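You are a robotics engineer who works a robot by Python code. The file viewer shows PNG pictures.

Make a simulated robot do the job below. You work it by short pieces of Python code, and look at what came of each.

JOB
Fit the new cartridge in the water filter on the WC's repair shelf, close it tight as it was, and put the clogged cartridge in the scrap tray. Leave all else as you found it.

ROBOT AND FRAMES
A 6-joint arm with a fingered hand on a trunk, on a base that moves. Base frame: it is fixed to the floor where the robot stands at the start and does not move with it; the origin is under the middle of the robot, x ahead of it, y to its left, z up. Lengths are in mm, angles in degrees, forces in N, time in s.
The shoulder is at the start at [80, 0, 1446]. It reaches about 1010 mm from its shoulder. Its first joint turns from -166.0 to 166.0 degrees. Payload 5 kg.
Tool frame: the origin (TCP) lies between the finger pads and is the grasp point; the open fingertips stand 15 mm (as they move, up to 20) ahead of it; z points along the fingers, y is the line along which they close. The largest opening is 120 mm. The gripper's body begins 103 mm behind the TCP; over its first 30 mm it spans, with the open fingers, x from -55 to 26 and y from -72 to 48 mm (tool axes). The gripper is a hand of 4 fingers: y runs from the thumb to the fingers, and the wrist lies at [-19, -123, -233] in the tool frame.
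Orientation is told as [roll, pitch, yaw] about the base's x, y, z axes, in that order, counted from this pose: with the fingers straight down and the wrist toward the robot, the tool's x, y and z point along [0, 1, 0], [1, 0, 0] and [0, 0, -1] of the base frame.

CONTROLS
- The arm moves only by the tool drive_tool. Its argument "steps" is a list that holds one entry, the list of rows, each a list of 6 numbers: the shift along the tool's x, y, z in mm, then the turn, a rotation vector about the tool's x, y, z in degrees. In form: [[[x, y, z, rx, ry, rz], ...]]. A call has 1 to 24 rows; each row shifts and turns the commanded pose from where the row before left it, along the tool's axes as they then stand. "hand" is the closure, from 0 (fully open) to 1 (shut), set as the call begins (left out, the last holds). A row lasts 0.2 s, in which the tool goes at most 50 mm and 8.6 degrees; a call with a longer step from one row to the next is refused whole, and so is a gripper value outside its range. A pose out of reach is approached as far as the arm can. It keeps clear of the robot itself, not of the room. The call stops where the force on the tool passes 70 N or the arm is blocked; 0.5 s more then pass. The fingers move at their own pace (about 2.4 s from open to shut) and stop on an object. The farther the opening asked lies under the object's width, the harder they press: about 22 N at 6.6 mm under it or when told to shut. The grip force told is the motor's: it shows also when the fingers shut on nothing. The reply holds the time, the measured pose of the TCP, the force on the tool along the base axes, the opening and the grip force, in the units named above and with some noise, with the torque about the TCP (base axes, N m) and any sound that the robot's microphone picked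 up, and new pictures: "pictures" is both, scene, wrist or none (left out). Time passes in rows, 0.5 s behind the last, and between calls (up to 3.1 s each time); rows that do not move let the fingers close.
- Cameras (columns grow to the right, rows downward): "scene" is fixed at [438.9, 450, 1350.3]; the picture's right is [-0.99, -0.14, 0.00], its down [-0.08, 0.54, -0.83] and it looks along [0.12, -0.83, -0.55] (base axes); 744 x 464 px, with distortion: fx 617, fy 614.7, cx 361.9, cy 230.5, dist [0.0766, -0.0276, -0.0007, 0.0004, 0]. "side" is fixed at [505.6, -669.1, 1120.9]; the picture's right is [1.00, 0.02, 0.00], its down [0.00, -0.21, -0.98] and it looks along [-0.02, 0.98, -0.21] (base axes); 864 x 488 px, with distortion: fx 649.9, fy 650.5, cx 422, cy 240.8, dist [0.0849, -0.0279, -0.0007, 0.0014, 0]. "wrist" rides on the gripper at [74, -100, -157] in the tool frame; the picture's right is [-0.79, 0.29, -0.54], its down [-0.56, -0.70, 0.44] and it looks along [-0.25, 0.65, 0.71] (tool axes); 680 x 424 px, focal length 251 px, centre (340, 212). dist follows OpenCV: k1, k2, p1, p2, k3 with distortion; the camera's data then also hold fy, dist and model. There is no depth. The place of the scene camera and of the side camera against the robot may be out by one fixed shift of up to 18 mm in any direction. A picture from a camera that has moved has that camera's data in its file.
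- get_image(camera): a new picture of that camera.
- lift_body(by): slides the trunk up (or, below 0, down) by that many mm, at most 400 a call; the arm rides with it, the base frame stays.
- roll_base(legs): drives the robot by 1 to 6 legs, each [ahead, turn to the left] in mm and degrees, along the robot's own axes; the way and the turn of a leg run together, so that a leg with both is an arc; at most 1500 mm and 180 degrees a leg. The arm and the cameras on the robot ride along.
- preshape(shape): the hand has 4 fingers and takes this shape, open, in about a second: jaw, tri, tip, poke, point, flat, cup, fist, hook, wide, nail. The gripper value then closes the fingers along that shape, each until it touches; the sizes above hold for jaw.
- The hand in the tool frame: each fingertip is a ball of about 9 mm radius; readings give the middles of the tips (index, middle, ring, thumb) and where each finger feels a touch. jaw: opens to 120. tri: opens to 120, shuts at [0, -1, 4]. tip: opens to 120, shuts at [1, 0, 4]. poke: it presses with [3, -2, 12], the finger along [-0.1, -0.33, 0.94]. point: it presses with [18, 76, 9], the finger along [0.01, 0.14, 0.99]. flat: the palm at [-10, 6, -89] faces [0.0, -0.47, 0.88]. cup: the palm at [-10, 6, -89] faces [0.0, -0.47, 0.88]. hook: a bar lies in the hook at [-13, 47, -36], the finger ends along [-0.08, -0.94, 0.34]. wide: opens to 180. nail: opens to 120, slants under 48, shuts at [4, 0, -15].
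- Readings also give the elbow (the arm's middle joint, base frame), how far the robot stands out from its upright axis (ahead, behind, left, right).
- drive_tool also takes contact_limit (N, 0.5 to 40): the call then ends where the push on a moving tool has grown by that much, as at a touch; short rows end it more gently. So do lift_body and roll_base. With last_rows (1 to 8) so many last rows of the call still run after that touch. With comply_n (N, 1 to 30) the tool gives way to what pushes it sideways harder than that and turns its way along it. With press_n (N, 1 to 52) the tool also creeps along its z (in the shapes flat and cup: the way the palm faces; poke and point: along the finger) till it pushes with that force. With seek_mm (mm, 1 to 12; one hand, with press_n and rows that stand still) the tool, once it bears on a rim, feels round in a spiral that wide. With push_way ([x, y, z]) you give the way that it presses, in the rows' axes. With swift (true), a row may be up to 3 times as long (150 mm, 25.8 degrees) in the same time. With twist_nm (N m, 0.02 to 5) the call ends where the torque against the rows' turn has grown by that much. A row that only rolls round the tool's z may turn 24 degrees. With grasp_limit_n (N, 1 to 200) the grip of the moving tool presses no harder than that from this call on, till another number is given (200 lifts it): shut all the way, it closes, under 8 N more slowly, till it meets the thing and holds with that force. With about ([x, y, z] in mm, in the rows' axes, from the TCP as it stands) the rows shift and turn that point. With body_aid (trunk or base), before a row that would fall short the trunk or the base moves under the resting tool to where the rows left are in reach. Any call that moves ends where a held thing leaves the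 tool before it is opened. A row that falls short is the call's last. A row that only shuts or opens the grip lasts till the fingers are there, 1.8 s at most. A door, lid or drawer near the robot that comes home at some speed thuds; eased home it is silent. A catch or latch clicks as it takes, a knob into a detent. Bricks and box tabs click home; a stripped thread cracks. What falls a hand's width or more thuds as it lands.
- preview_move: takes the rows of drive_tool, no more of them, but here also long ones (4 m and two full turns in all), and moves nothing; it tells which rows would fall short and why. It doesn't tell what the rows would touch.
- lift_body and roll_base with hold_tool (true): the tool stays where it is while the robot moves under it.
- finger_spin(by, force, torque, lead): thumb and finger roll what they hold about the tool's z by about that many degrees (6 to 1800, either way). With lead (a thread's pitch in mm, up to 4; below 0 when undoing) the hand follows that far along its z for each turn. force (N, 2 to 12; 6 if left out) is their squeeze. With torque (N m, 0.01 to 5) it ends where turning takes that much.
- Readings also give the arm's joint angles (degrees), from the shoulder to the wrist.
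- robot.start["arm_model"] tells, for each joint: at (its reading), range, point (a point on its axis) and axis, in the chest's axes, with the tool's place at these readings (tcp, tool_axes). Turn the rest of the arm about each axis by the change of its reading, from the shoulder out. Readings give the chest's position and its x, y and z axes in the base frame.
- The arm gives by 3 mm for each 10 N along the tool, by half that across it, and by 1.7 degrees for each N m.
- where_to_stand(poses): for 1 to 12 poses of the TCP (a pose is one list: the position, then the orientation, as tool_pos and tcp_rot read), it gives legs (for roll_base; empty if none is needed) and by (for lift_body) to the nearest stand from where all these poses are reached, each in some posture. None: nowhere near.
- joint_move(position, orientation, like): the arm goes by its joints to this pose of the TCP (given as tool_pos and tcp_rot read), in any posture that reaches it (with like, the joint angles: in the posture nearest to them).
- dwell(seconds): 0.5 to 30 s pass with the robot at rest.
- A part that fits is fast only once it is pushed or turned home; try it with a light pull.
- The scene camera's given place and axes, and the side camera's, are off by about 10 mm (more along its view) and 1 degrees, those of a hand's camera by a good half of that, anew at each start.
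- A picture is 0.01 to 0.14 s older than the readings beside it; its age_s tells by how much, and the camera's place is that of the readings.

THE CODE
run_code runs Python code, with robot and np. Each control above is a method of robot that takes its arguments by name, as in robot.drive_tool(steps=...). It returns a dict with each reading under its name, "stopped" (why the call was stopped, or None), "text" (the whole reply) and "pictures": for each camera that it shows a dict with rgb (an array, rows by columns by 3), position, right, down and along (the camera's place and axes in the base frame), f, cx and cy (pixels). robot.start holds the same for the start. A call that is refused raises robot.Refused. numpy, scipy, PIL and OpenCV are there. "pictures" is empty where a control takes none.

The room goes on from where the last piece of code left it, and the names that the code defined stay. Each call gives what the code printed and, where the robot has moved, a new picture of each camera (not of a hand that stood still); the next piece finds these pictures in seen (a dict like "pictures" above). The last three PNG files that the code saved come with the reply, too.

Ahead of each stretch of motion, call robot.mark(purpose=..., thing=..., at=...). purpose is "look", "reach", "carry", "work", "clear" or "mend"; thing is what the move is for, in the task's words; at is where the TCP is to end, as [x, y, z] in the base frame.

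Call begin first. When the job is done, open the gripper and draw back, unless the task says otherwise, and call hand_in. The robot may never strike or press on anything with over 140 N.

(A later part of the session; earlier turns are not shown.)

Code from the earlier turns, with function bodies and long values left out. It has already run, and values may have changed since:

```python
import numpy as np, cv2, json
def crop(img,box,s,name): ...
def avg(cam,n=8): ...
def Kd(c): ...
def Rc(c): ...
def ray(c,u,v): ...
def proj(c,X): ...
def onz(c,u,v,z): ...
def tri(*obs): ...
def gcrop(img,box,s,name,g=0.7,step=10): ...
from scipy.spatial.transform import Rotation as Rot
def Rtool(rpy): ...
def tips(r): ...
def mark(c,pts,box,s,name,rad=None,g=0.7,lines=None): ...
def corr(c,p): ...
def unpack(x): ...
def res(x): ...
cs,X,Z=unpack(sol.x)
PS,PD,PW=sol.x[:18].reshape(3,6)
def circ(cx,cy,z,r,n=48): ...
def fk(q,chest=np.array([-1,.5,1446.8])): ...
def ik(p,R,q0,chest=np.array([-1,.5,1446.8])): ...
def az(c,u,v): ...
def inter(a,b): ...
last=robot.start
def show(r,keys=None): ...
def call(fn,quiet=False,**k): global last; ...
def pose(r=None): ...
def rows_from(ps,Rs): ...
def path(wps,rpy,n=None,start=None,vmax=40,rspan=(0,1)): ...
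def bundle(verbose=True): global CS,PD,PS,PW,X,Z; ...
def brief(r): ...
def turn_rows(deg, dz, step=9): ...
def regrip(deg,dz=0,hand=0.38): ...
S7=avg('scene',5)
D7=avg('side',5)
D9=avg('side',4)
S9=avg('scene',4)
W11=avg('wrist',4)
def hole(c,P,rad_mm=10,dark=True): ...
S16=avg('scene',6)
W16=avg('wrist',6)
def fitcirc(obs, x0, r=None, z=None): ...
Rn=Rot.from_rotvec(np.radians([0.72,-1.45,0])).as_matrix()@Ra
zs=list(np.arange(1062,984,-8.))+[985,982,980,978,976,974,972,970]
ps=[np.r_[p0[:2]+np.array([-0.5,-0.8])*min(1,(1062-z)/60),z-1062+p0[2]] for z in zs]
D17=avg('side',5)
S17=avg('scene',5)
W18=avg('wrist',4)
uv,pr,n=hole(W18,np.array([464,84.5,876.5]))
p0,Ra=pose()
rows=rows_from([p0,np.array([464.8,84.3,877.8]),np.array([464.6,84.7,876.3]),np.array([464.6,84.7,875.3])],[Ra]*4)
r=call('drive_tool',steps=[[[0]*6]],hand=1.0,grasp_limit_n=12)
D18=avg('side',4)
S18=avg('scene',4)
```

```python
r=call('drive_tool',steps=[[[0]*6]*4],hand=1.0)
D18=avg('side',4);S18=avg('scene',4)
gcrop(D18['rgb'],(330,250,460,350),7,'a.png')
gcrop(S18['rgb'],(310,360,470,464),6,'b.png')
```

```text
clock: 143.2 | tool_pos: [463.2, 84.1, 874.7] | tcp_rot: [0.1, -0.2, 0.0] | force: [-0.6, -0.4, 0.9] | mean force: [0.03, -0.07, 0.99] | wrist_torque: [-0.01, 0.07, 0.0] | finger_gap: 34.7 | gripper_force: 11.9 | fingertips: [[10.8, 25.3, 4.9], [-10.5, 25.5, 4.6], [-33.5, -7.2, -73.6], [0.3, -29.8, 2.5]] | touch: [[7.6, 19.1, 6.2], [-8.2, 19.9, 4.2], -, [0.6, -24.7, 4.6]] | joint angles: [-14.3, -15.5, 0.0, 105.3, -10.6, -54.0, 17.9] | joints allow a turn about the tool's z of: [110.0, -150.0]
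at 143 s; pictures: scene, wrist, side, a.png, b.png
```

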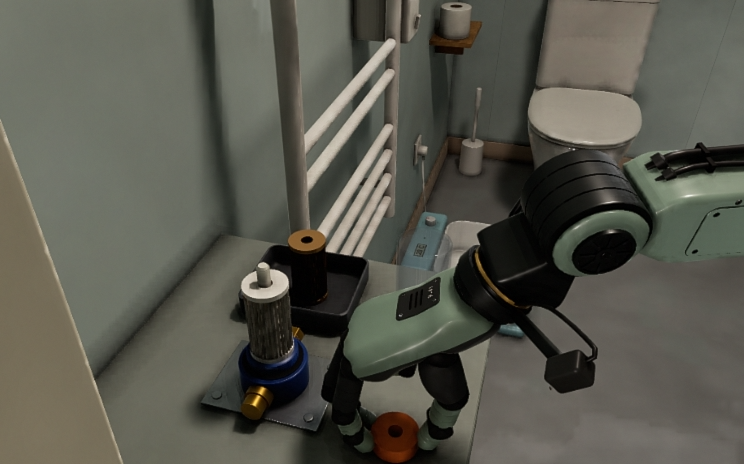

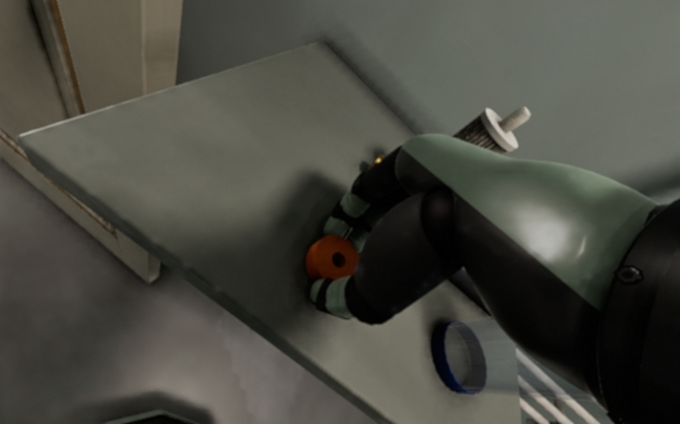

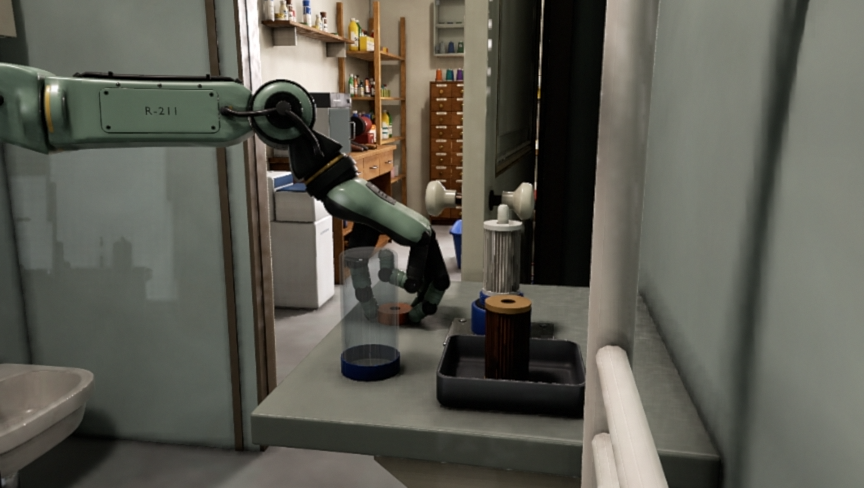

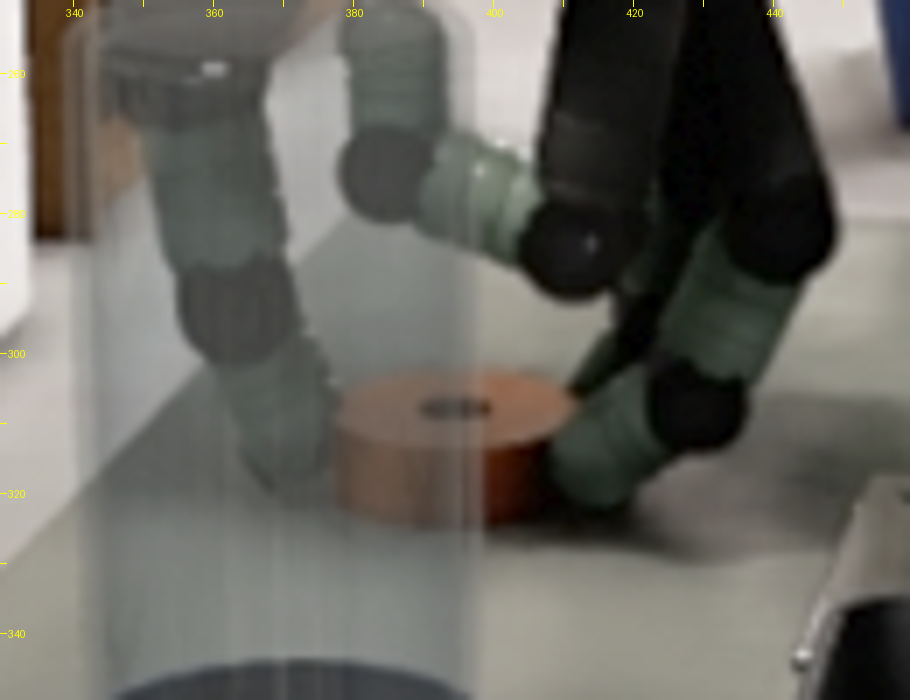

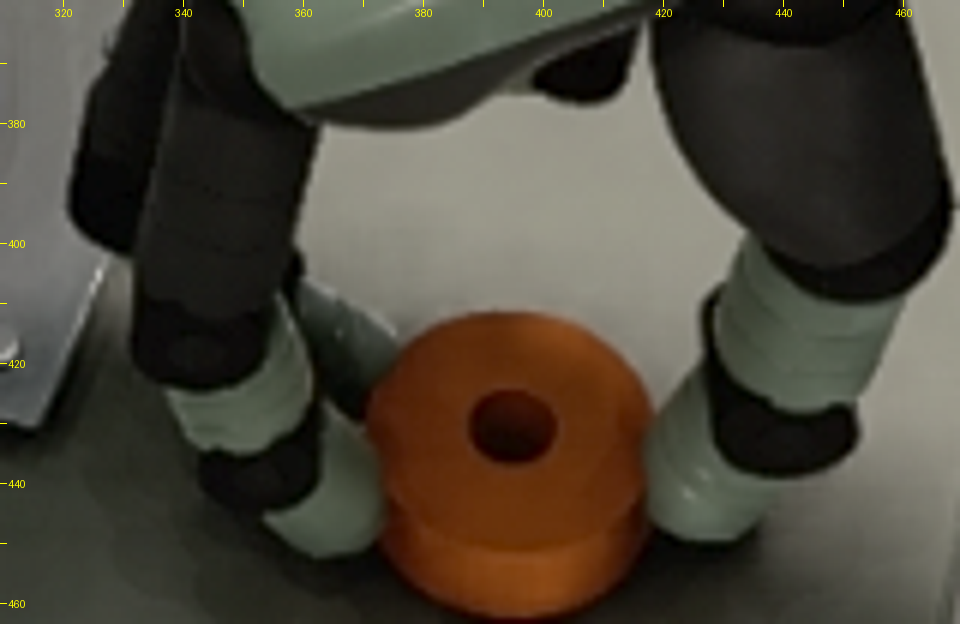

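```python
robot.mark(purpose='carry',thing='orange ring',at=[588,32,1005])
p0=pose()[0]
rows=path([(p0[0],p0[1],905),(478,78,985),(535,55,1042),(588.6,32,1034)],[0,0,0],vmax=26)
print(len(rows))
r=call('drive_tool',steps=[rows+[[0]*6]*2])
D19=avg('side',6);S19=avg('scene',6);W19=avg('wrist',6);r19=last
gcrop(D19['rgb'],(460,150,560,240),10,'a.png')
gcrop(S19['rgb'],(210,210,320,310),9,'b.png')
mark(corr(W19,PW),[X['pin']]+list(tips(last)),(280,210,380,310),9,'c.png')
```

```text
15
clock: 146.8 | tool_pos: [588.5, 35.0, 1034.5] | tcp_rot: [-0.6, 0.2, -0.1] | force: [0.8, -0.1, -0.5] | mean force: [0.16, -0.34, -0.31] | wrist_torque: [-0.01, 0.02, -0.04] | finger_gap: 34.2 | gripper_force: 11.9 | fingertips: [[10.8, 25.3, 4.9], [-10.5, 25.5, 4.6], [-32.7, -5.3, -78.2], [-0.3, -30.1, 3.9]] | touch: [[6.5, 18.8, 5.0], [-7.5, 19.5, 5.5], -, [0.0, -22.0, 3.6]] | joint angles: [-2.5, 4.0, 0.0, 113.2, -2.0, -80.4, 2.2] | joints allow a turn about the tool's z of: [80.0, -100.0]
at 147 s; pictures: scene, wrist, side, a.png, b.png, c.png
```

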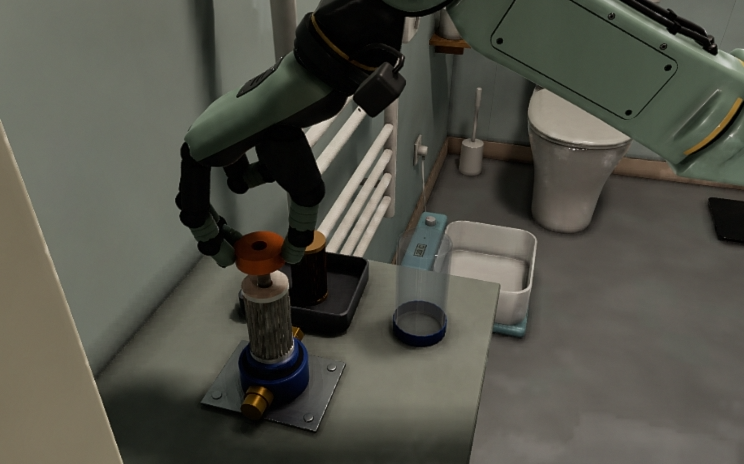

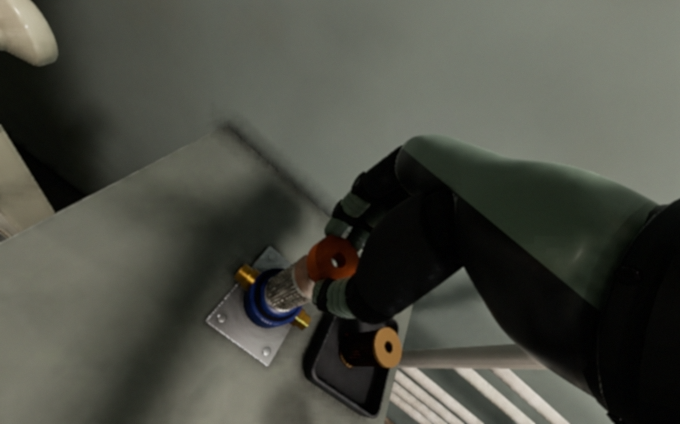

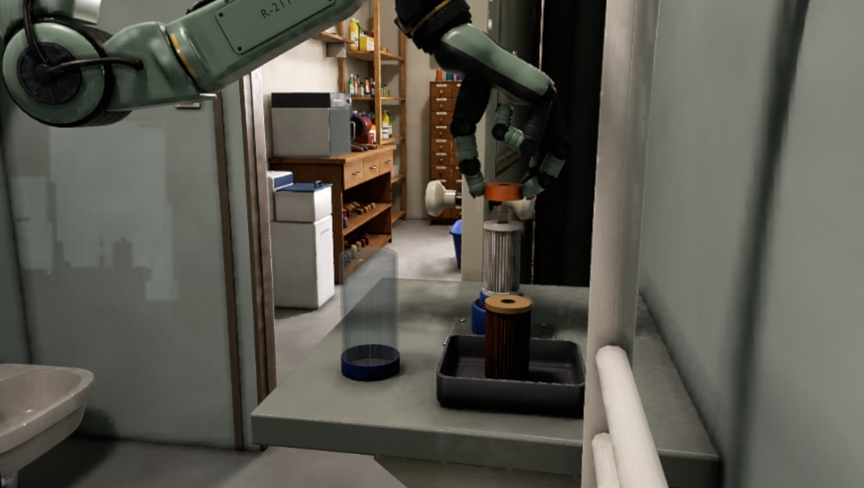

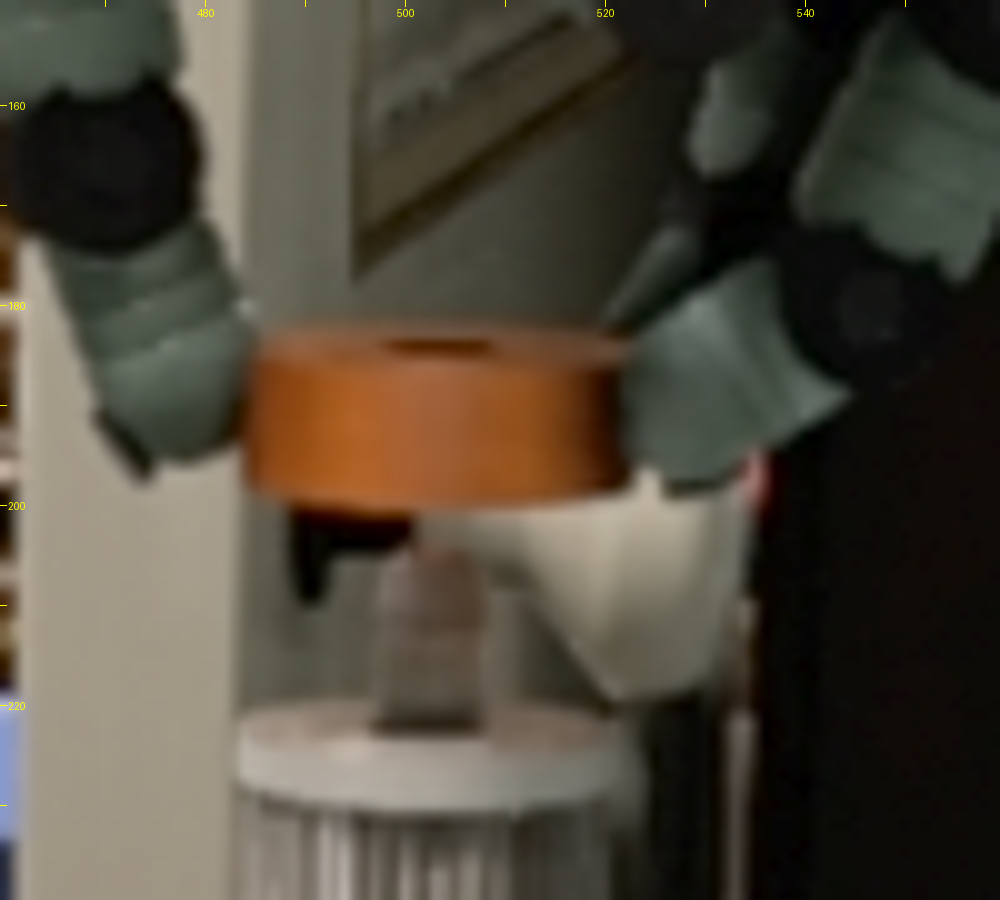

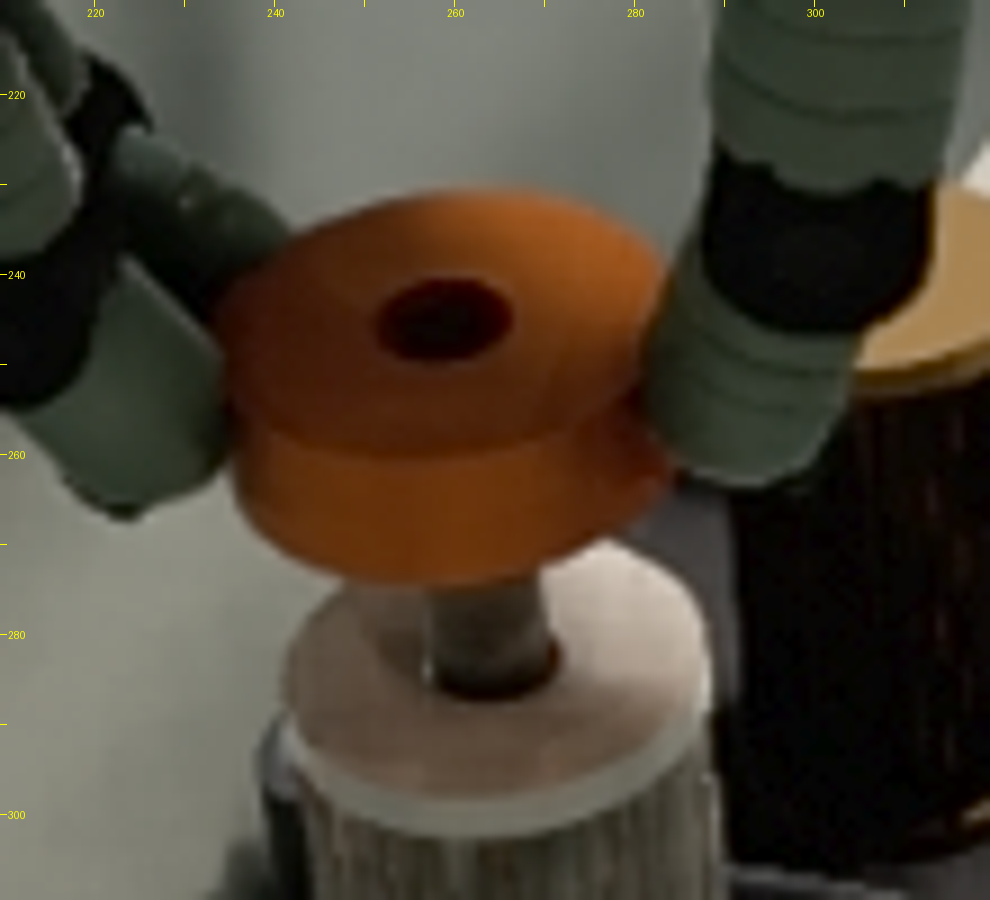

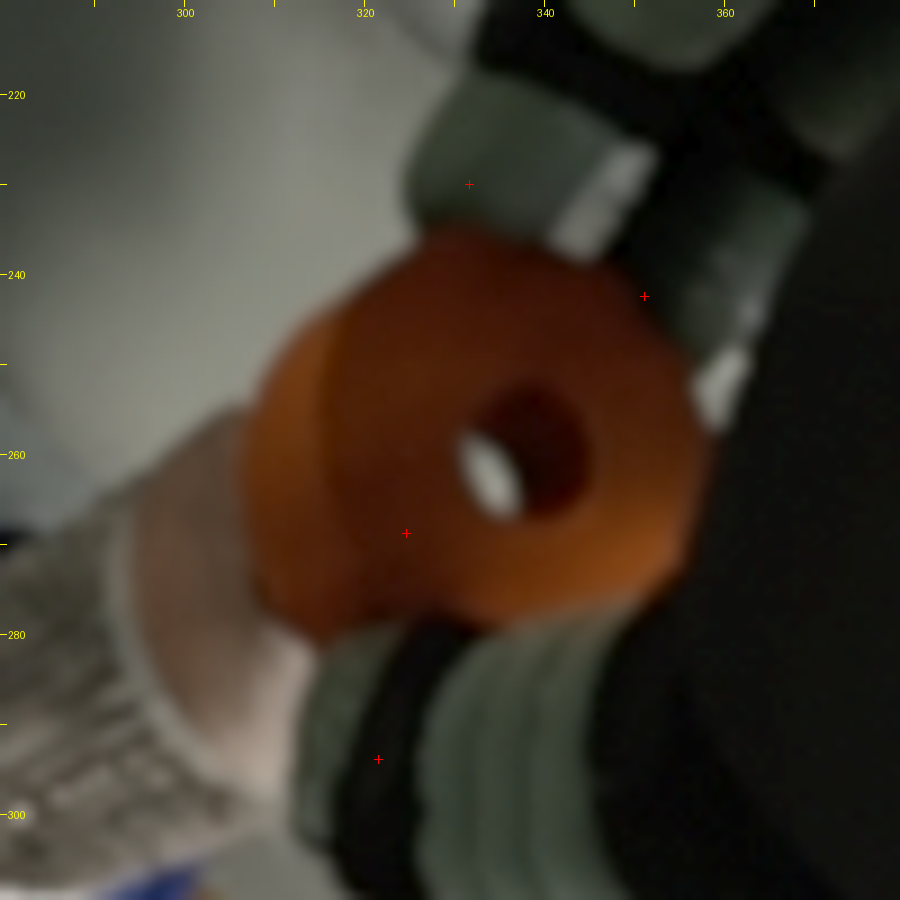

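```python
Sx,Dx,Wx=corr(S19,PS),corr(D19,PD),corr(W19,PW)
h,e=tri((Sx,258.8,245),(Dx,503.3,184.1)); print(h,e, tri((Sx,258.8,245),(Dx,503.3,184.1),(Wx,337.8,259.7)))
d=np.array([587.9,32.1])-h[:2]; print('shift',d)
p0,Ra=pose()
if np.linalg.norm(d)<5:
    Rz=Rtool([0,0,0])
    tgt=p0[:2]+d
    ps=[p0,np.r_[p0[:2]+d*.6,1034],np.r_[tgt,1033]]+[np.r_[tgt,z] for z in (1031.5,1030,1028,1026,1024,1021,1017,1013,1010,1008,1006,1004,1002)]
    rows=rows_from(ps,[Ra]*len(ps))
    r=call('drive_tool',steps=[rows],contact_limit=3)
    D20=avg('side',5);S20=avg('scene',5)
    gcrop(np.hstack([D7['rgb'][185:270,465:545],D20['rgb'][185:270,465:545]]),(0,0,160,85),7,'a.png')
    gcrop(np.hstack([S7['rgb'][230:330,220:320],S20['rgb'][230:330,220:320]]),(0,0,200,100),6,'b.png')
```

```text
[ 588.3   33.5 1034.1] [np.float64(0.2), np.float64(0.2)] (array([ 588.4,   33.2, 1034.1]), [np.float64(0.2), np.float64(0.3), np.float64(0.2)])
shift [-0.4 -1.4]
clock: 150.4 | tool_pos: [587.4, 33.3, 1007.2] | tcp_rot: [-0.6, 0.2, -0.1] | force: [0.8, -0.6, 0.6] | wrist_torque: [0.0, -0.01, -0.04] | finger_gap: 32.9 | gripper_force: 12.0 | fingertips: [[12.2, 25.0, 5.7], [-10.5, 25.5, 4.6], [-32.7, -5.3, -78.2], [-0.9, -29.5, 4.3]] | touch: [[8.3, 19.1, 5.4], [-8.3, 19.3, 4.9], -, [-0.2, -21.8, 4.1]] | joint angles: [-2.4, 2.6, 0.0, 110.0, -1.9, -75.7, 2.2] | joints allow a turn about the tool's z of: [90.0, -110.0] | stopped in row 15: the force on the tool changed by as much as was asked; the commanded pose now lies on the row's line, as far along as the tool got
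at 150 s; pictures: scene, wrist, side, a.png, b.png
```

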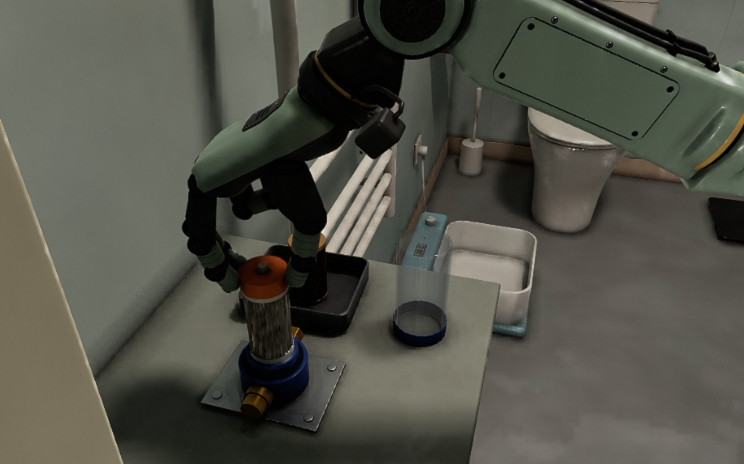

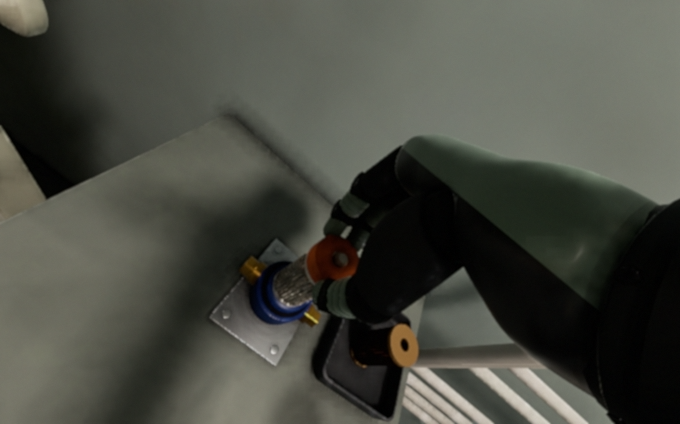

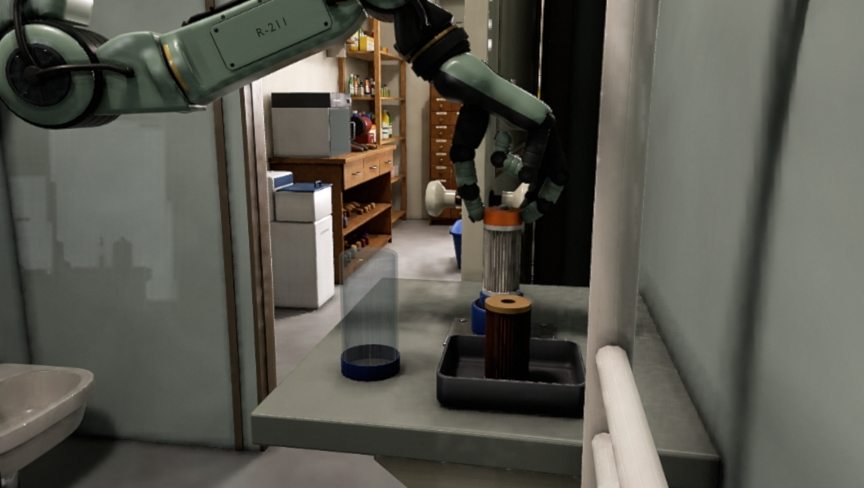

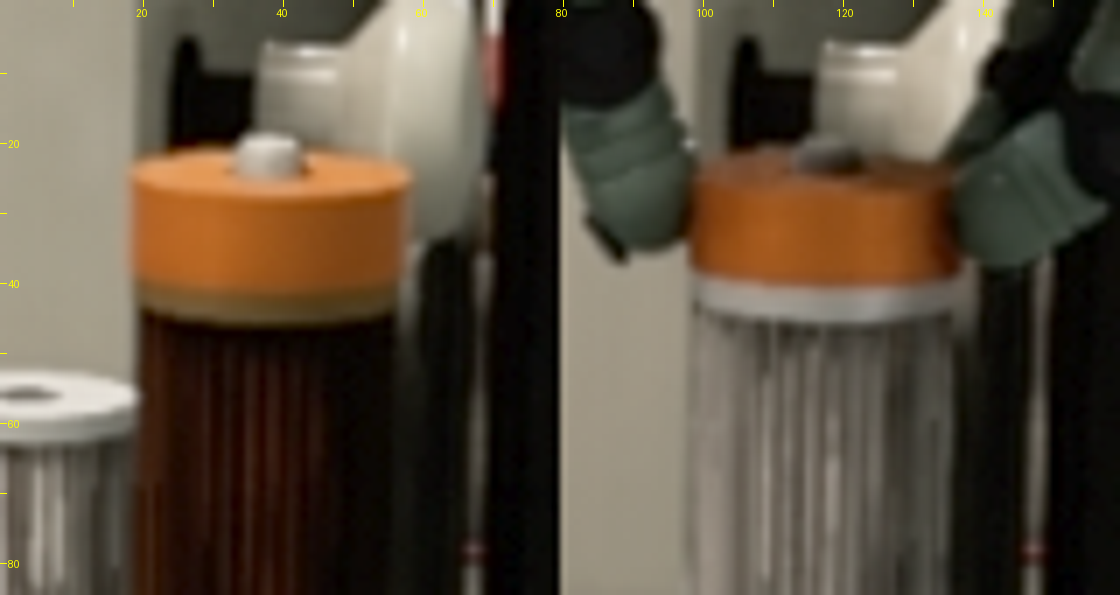

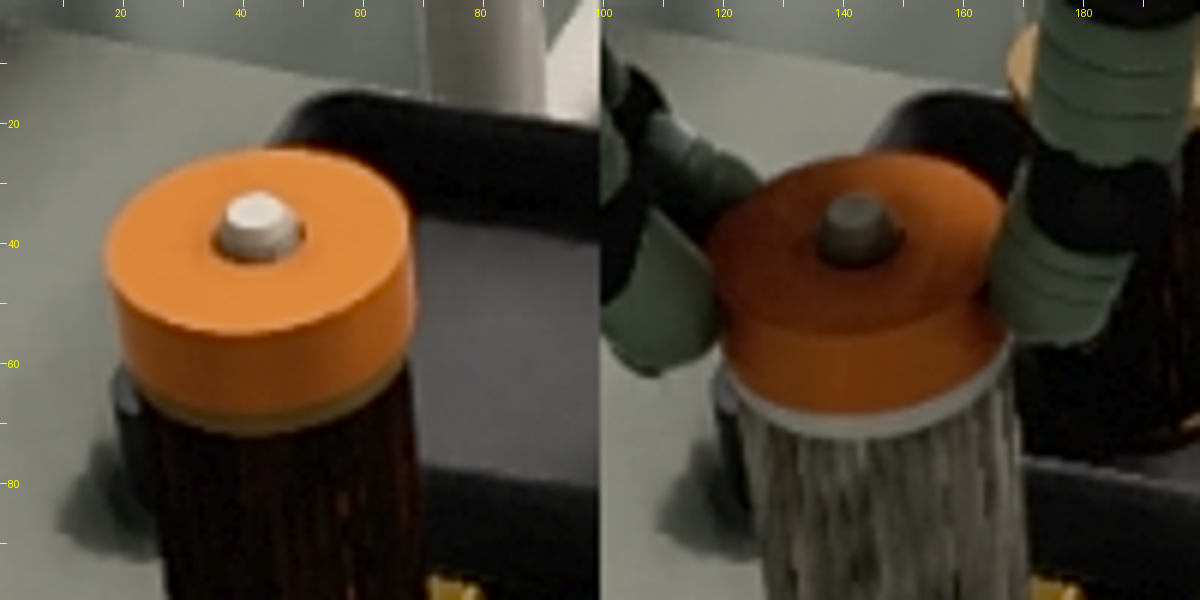

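```python
robot.mark(purpose='clear',thing='orange ring',at=[587,33,1036])
r=call('drive_tool',quiet=True,steps=[[[0]*6]],hand=0.48); brief(r)
robot.mark(purpose='reach',thing='filter bowl',at=[452,-70,960])
p0=pose()[0]
rows=path([(p0[0],p0[1],1034),(505,-28,1040),(452.1,-69.7,1006),(452.1,-69.7,960.5)],[0,0,0],vmax=28)
r=call('drive_tool',steps=[rows+[[0]*6]],hand=0.36)
D21=avg('side',4);S21=avg('scene',4);W21=avg('wrist',4)
L=[circ(450.8,-69.7,860.3,28.8),circ(450.8,-69.7,875,28.8),circ(450.8,-69.7,980,28)]
mark(corr(D21,PD),[],(290,200,470,400),5,'a.png',lines=L)
mark(corr(S21,PS),[],(340,200,500,360),6,'b.png',lines=L)
mark(corr(W21,PW),list(tips(last)),(240,190,400,350),6,'c.png',lines=L)
```

```text
152.0 [588.3, 33.5, 1005.5] [-0.6, 0.2, -0.1] F [-0.3, 0.1, 0.1] T [0.0, -0.04, 0.0] gap 61.6 0.1 [12.4, 39.4, 4.2] [-10.6, 39.8, 5.1] [-0.4, -42.0, 4.3] None []
clock: 155.5 | tool_pos: [452.7, -68.7, 962.1] | tcp_rot: [0.2, -0.1, -0.2] | force: [0.4, -0.5, 0.5] | wrist_torque: [-0.01, -0.01, -0.03] | finger_gap: 75.6 | gripper_force: 0.0 | fingertips: [[10.6, 47.6, 4.9], [-11.0, 46.3, 5.2], [-32.7, -8.3, -66.2], [0.3, -48.4, 4.7]] | joint angles: [19.9, -15.9, 0.0, 120.2, 12.8, -69.5, -20.5] | joints allow a turn about the tool's z of: [0.0, -80.0]
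at 156 s; pictures: scene, wrist, side, a.png, b.png, c.png
```

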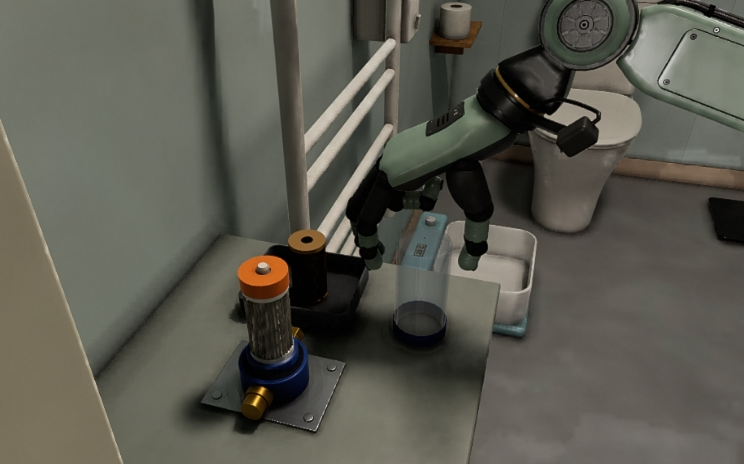

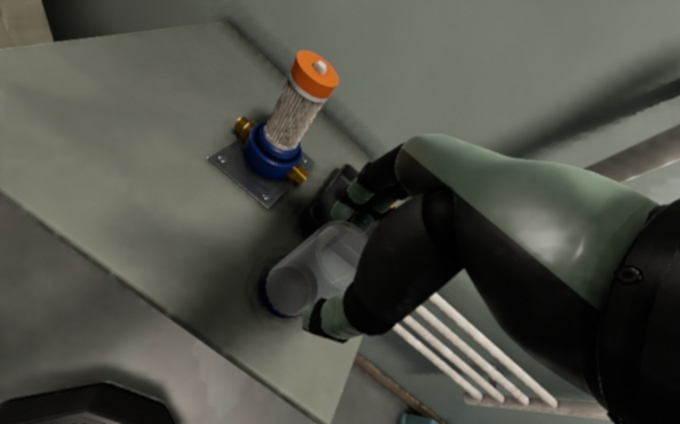

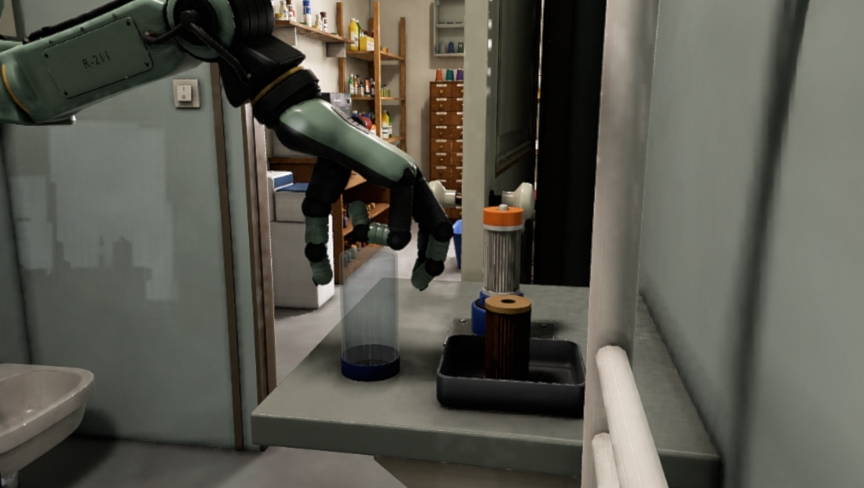

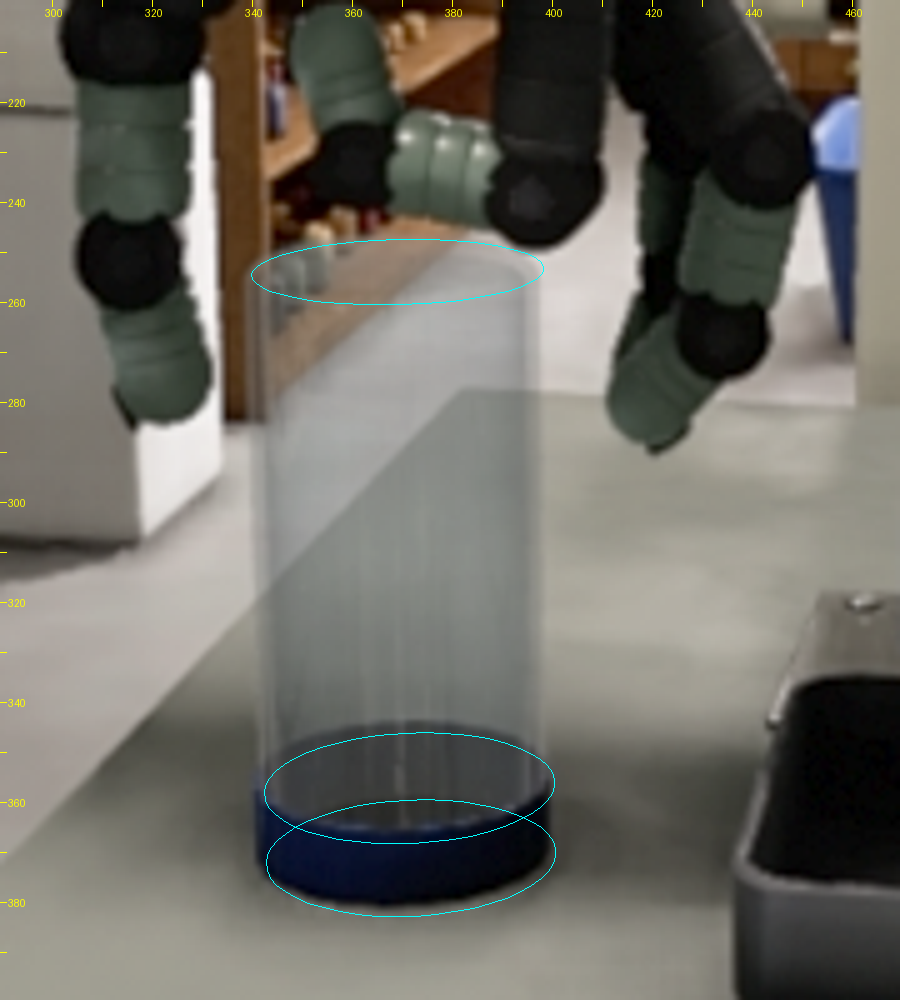

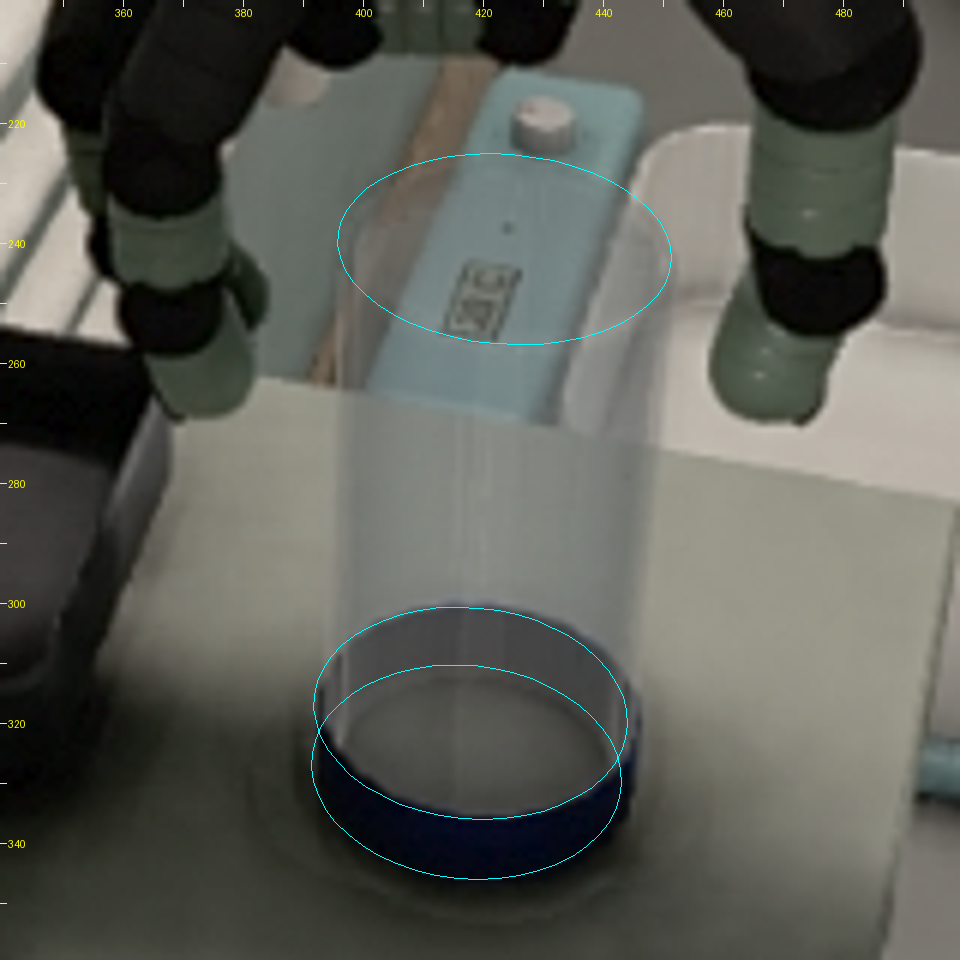

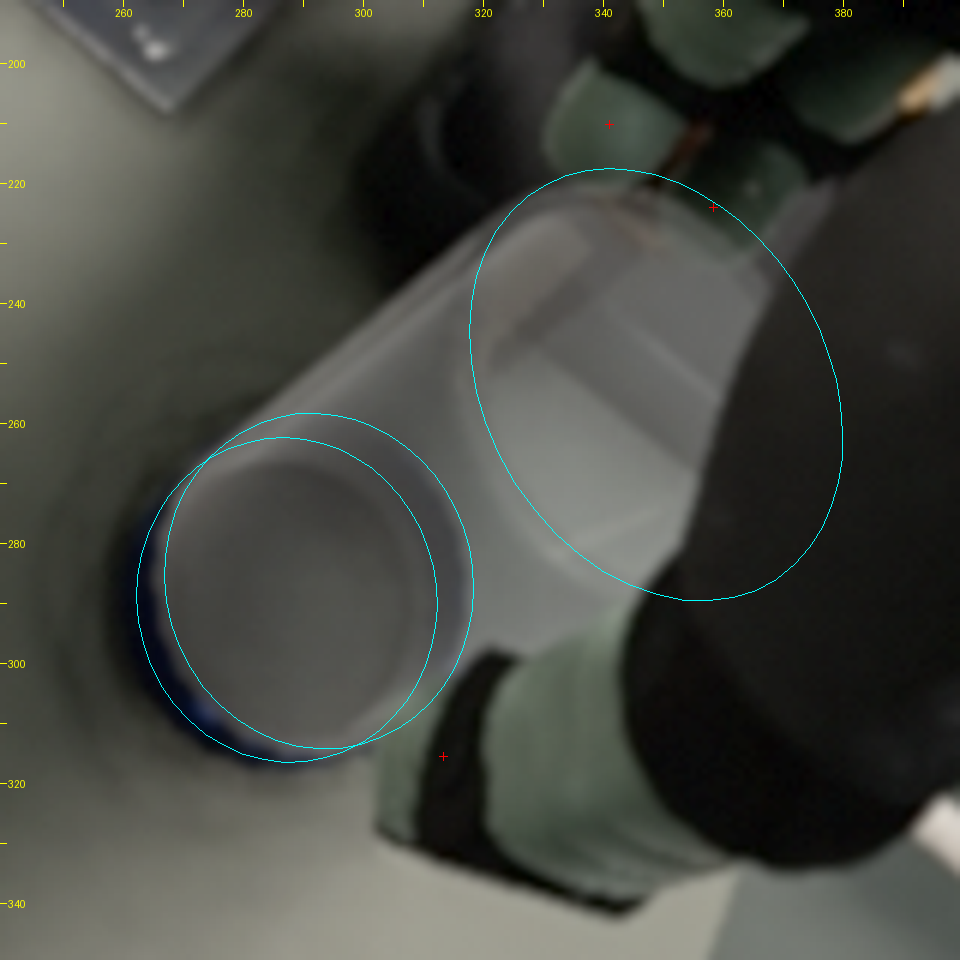

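```python
rows=path([(451.0,-68.8,960.5)],[0,0,0],n=2)+[[0]*6]*7
r=call('drive_tool',steps=[rows],hand=1.0,grasp_limit_n=200)
if r['gripper_force']<19: r=call('dwell',seconds=0.5)
robot.mark(purpose='carry',thing='filter bowl',at=[588,33,1008])
p0=pose()[0]
rows=path([(p0[0],p0[1],1000),(470,-56,1075),(535,-5,1128),(588.8,32.7,1122)],[0,0,45],vmax=26,rspan=(0.15,1))
print(len(rows),robot.preview_move(steps=[rows])['text'])
r=call('drive_tool',steps=[rows+[[0]*6]*2])
D22=avg('side',6);S22=avg('scene',6);W22=avg('wrist',6);r22=last
L=[circ(588,32,1021,29.5),circ(588,32,1036,29.5),circ(588,32,1141,28)]
mark(corr(D22,PD),[X['pin']],(455,65,555,230),7,'a.png',lines=L)
mark(corr(S22,PS),[X['pin']],(195,100,315,300),6,'b.png',lines=L)
mark(corr(W22,PW),[X['pin']],(245,200,395,340),7,'c.png',lines=L)
```

```text
clock: 157.8 | tool_pos: [450.7, -69.8, 959.4] | tcp_rot: [0.2, -0.1, 0.4] | force: [-0.3, 0.0, 0.5] | mean force: [-0.36, 0.11, -0.12] | wrist_torque: [0.01, 0.03, 0.01] | finger_gap: 45.6 | gripper_force: 22.1 | fingertips: [[11.2, 30.8, 5.7], [-10.6, 30.0, 4.6], [-33.3, -7.4, -73.8], [0.5, -36.8, 4.0]] | touch: [[10.1, 25.4, 4.7], [-8.8, 25.7, 5.2], -, [0.6, -30.0, 4.8]] | joint angles: [20.2, -16.0, 0.0, 119.9, 13.3, -69.2, -21.4] | joints allow a turn about the tool's z of: [0.0, -80.0]
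16 every row is in reach
fingertips at the last pose, as now bent (base frame): [[603.0, 63.0, 1116.0], [618.0, 46.0, 1116.0], [608.0, 4.0, 1195.0], [563.0, 6.0, 1118.0]]
clock: 161.6 | tool_pos: [590.5, 33.7, 1121.5] | tcp_rot: [0.0, 0.3, 44.9] | force: [0.5, 0.3, -1.1] | mean force: [-0.02, 0.28, -0.75] | wrist_torque: [0.01, -0.01, -0.03] | finger_gap: 45.6 | gripper_force: 21.9 | fingertips: [[11.2, 30.8, 5.7], [-10.6, 30.0, 4.6], [-33.2, -5.4, -77.9], [0.5, -36.8, 4.0]] | touch: [[9.7, 26.0, 5.7], [-8.7, 25.0, 5.0], -, [0.0, -30.2, 3.7]] | joint angles: [8.6, 16.7, 0.0, 112.3, 29.6, -103.2, -39.9] | joints allow a turn about the tool's z of: [110.0, -30.0]
at 162 s; pictures: scene, wrist, side, a.png, b.png, c.png
```

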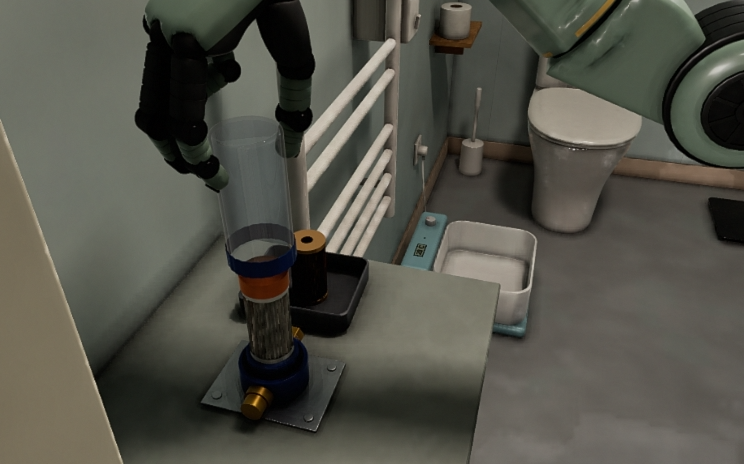

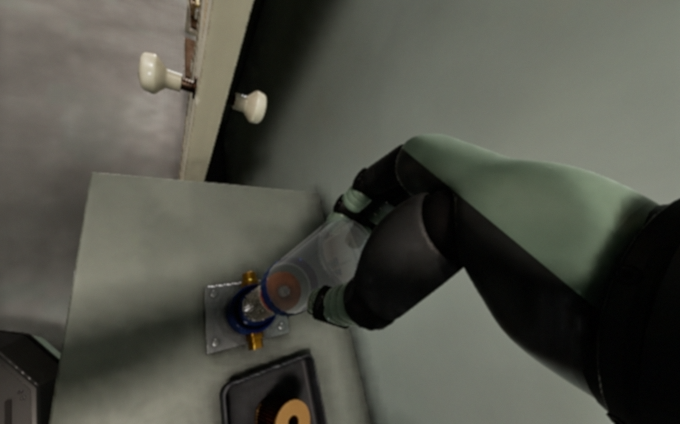

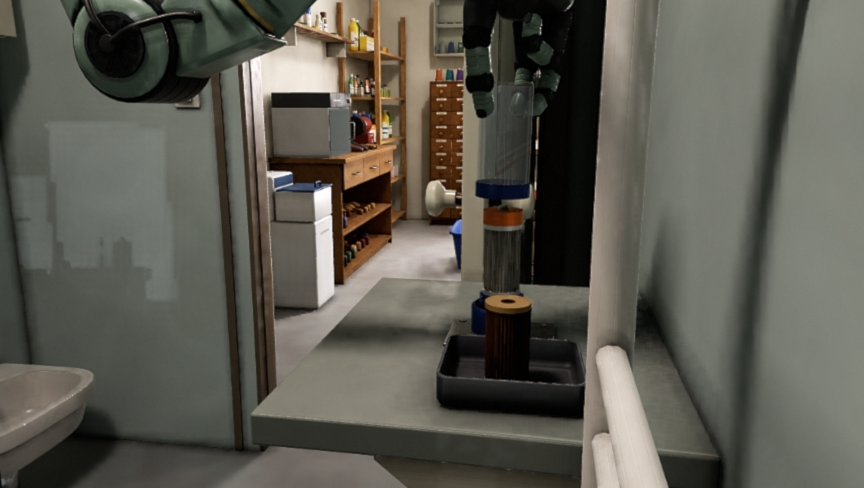

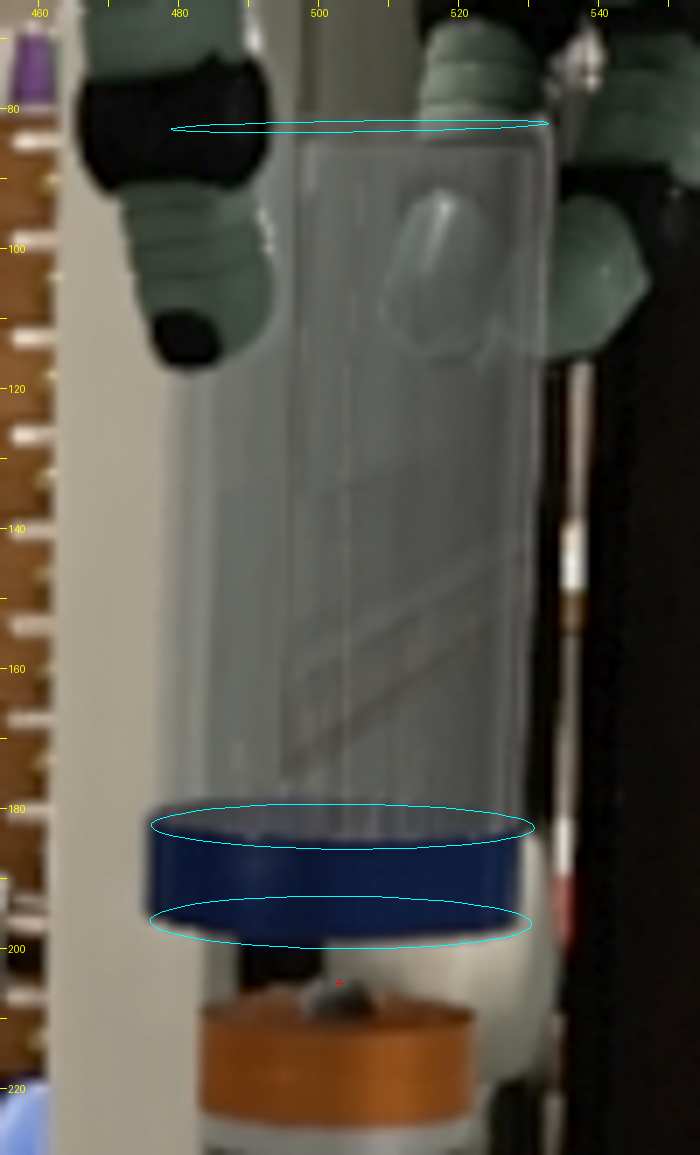

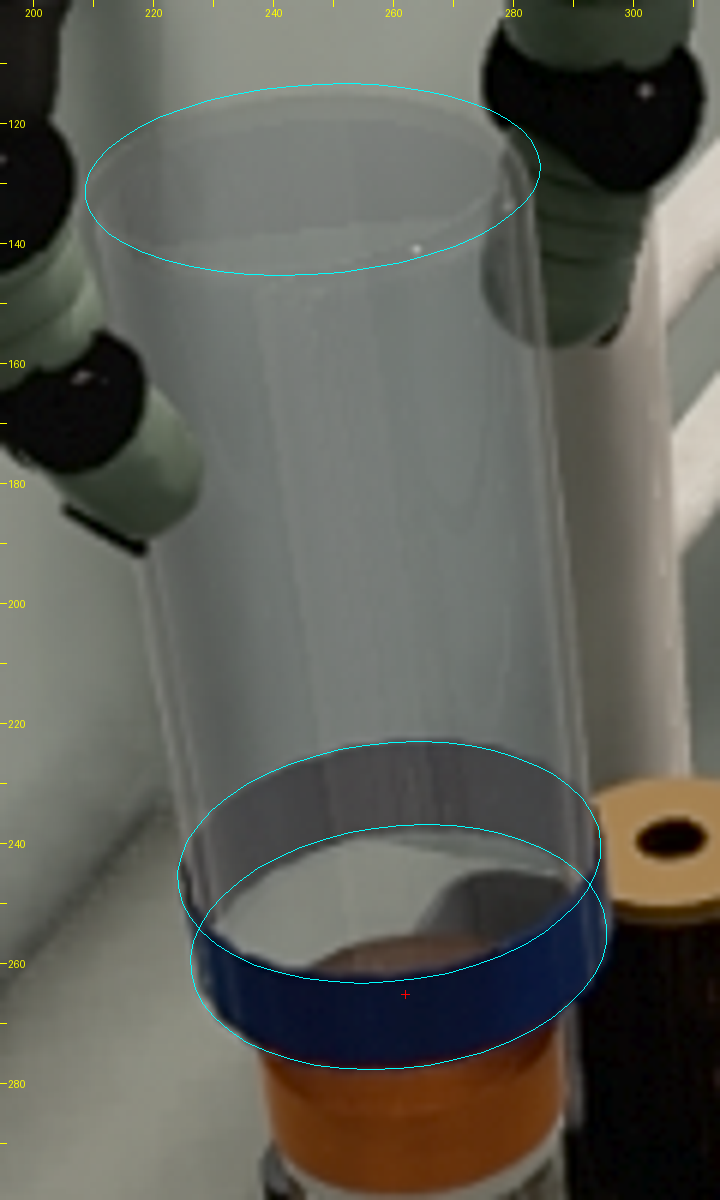

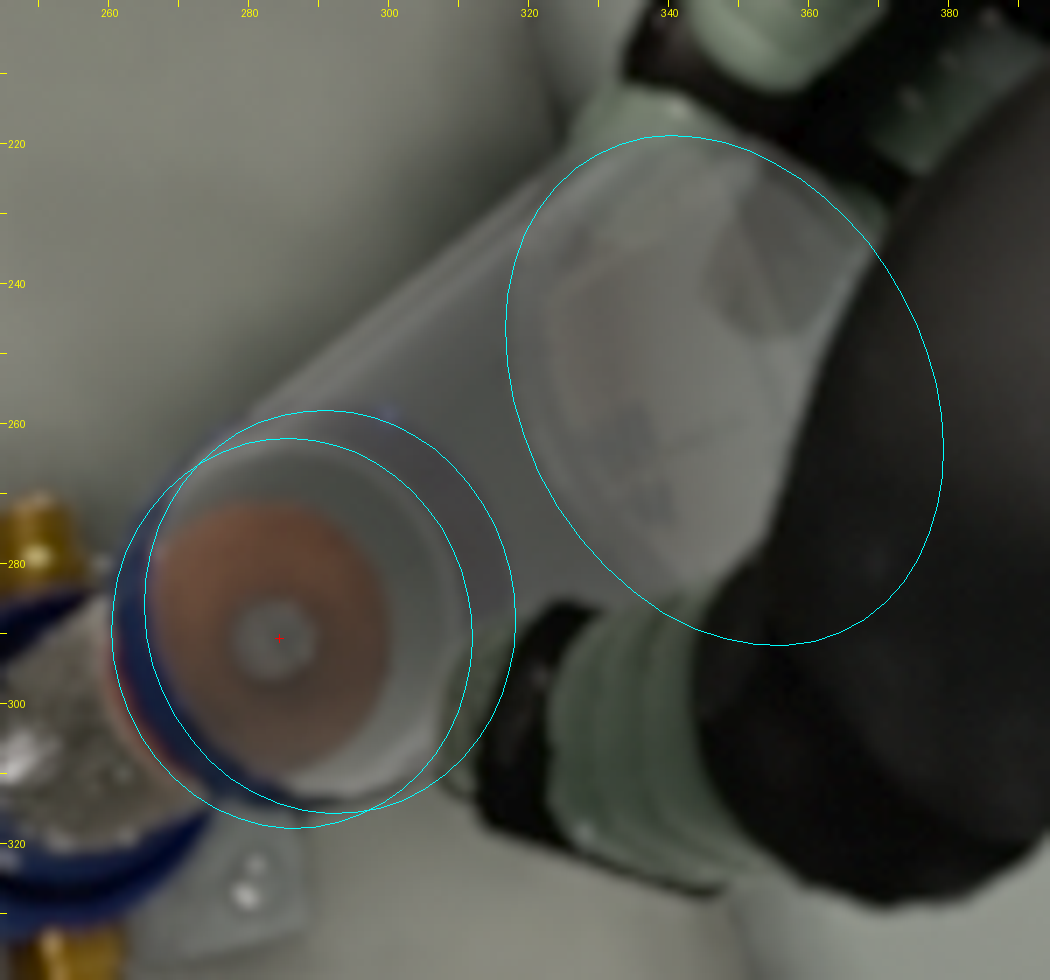

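```python
p0,Ra=pose()
bb=np.array([587.2,32.8,1022.3]); bt=np.array([589.3,33.0,1140.])
bT=Ra.T@(bb-p0); aT=Ra.T@(bb-bt); aT/=np.linalg.norm(aT); print(bT,aT)
Rfix=Rot.align_vectors([[0,0,1.]],[aT])[0].as_matrix()   # tool-frame turn that puts the bowl's axis on z
AXF=np.array([587.9,31.8])
def bowlpose(zb,yaw,ax=None):
    ax=AXF if ax is None else ax
    R=Rtool([0,0,yaw])@Rfix; return np.r_[ax,zb]-R@bT,R
n=16; t=np.linspace(0,1,n+1)[1:]
zb=1020-(1020-916)*(0.5*t+0.5*(1-np.cos(np.pi*t))/2)
yw=45+57*np.clip((1012-zb)/(1012-918),0,1)
PP=[(p0,Ra),bowlpose(1020,45)]+[bowlpose(z,y) for z,y in zip(zb,yw)]
rows=rows_from([p for p,_ in PP],[R for _,R in PP])
print(np.array(rows).round(1)); print(robot.preview_move(steps=[rows])['text'])
```

```text
[ 1.69187033 -2.45335752 99.2142057 ] [ 0.01138868 -0.00860009  0.99989816]
[[-0.1 -1.6  2.3 -0.8 -0.7 -0.1]
 [ 0.  -0.   3.7  0.   0.   0. ]
 [ 0.1 -0.   4.7 -0.   0.  -0.3]
 [ 0.2 -0.   5.7 -0.   0.  -3.4]
 [ 0.2 -0.   6.5 -0.   0.  -3.9]
 [ 0.2 -0.   7.2 -0.   0.  -4.4]
 [ 0.2 -0.   7.7 -0.1  0.  -4.7]
 [ 0.2 -0.   8.1 -0.1  0.  -4.9]
 [ 0.2 -0.   8.3 -0.1  0.  -5. ]
 [ 0.2 -0.   8.3 -0.1  0.  -5. ]
 [ 0.2 -0.   8.1 -0.1  0.  -4.9]
 [ 0.2 -0.   7.7 -0.1  0.  -4.7]
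 [ 0.2 -0.   7.2 -0.   0.  -4.4]
 [ 0.2 -0.   6.5 -0.   0.  -3.9]
 [ 0.2 -0.   5.7 -0.   0.  -3.4]
 [ 0.1 -0.   4.7 -0.   0.  -2.9]
 [ 0.1 -0.   3.7 -0.   0.  -1.1]]
every row is in reach
fingertips at the last pose, as now bent (base frame): [[569.0, 60.0, 1011.0], [592.0, 64.0, 1011.0], [620.0, 32.0, 1094.0], [595.0, -4.0, 1011.0]]
at 162 s; pictures: scene, wrist, side
```

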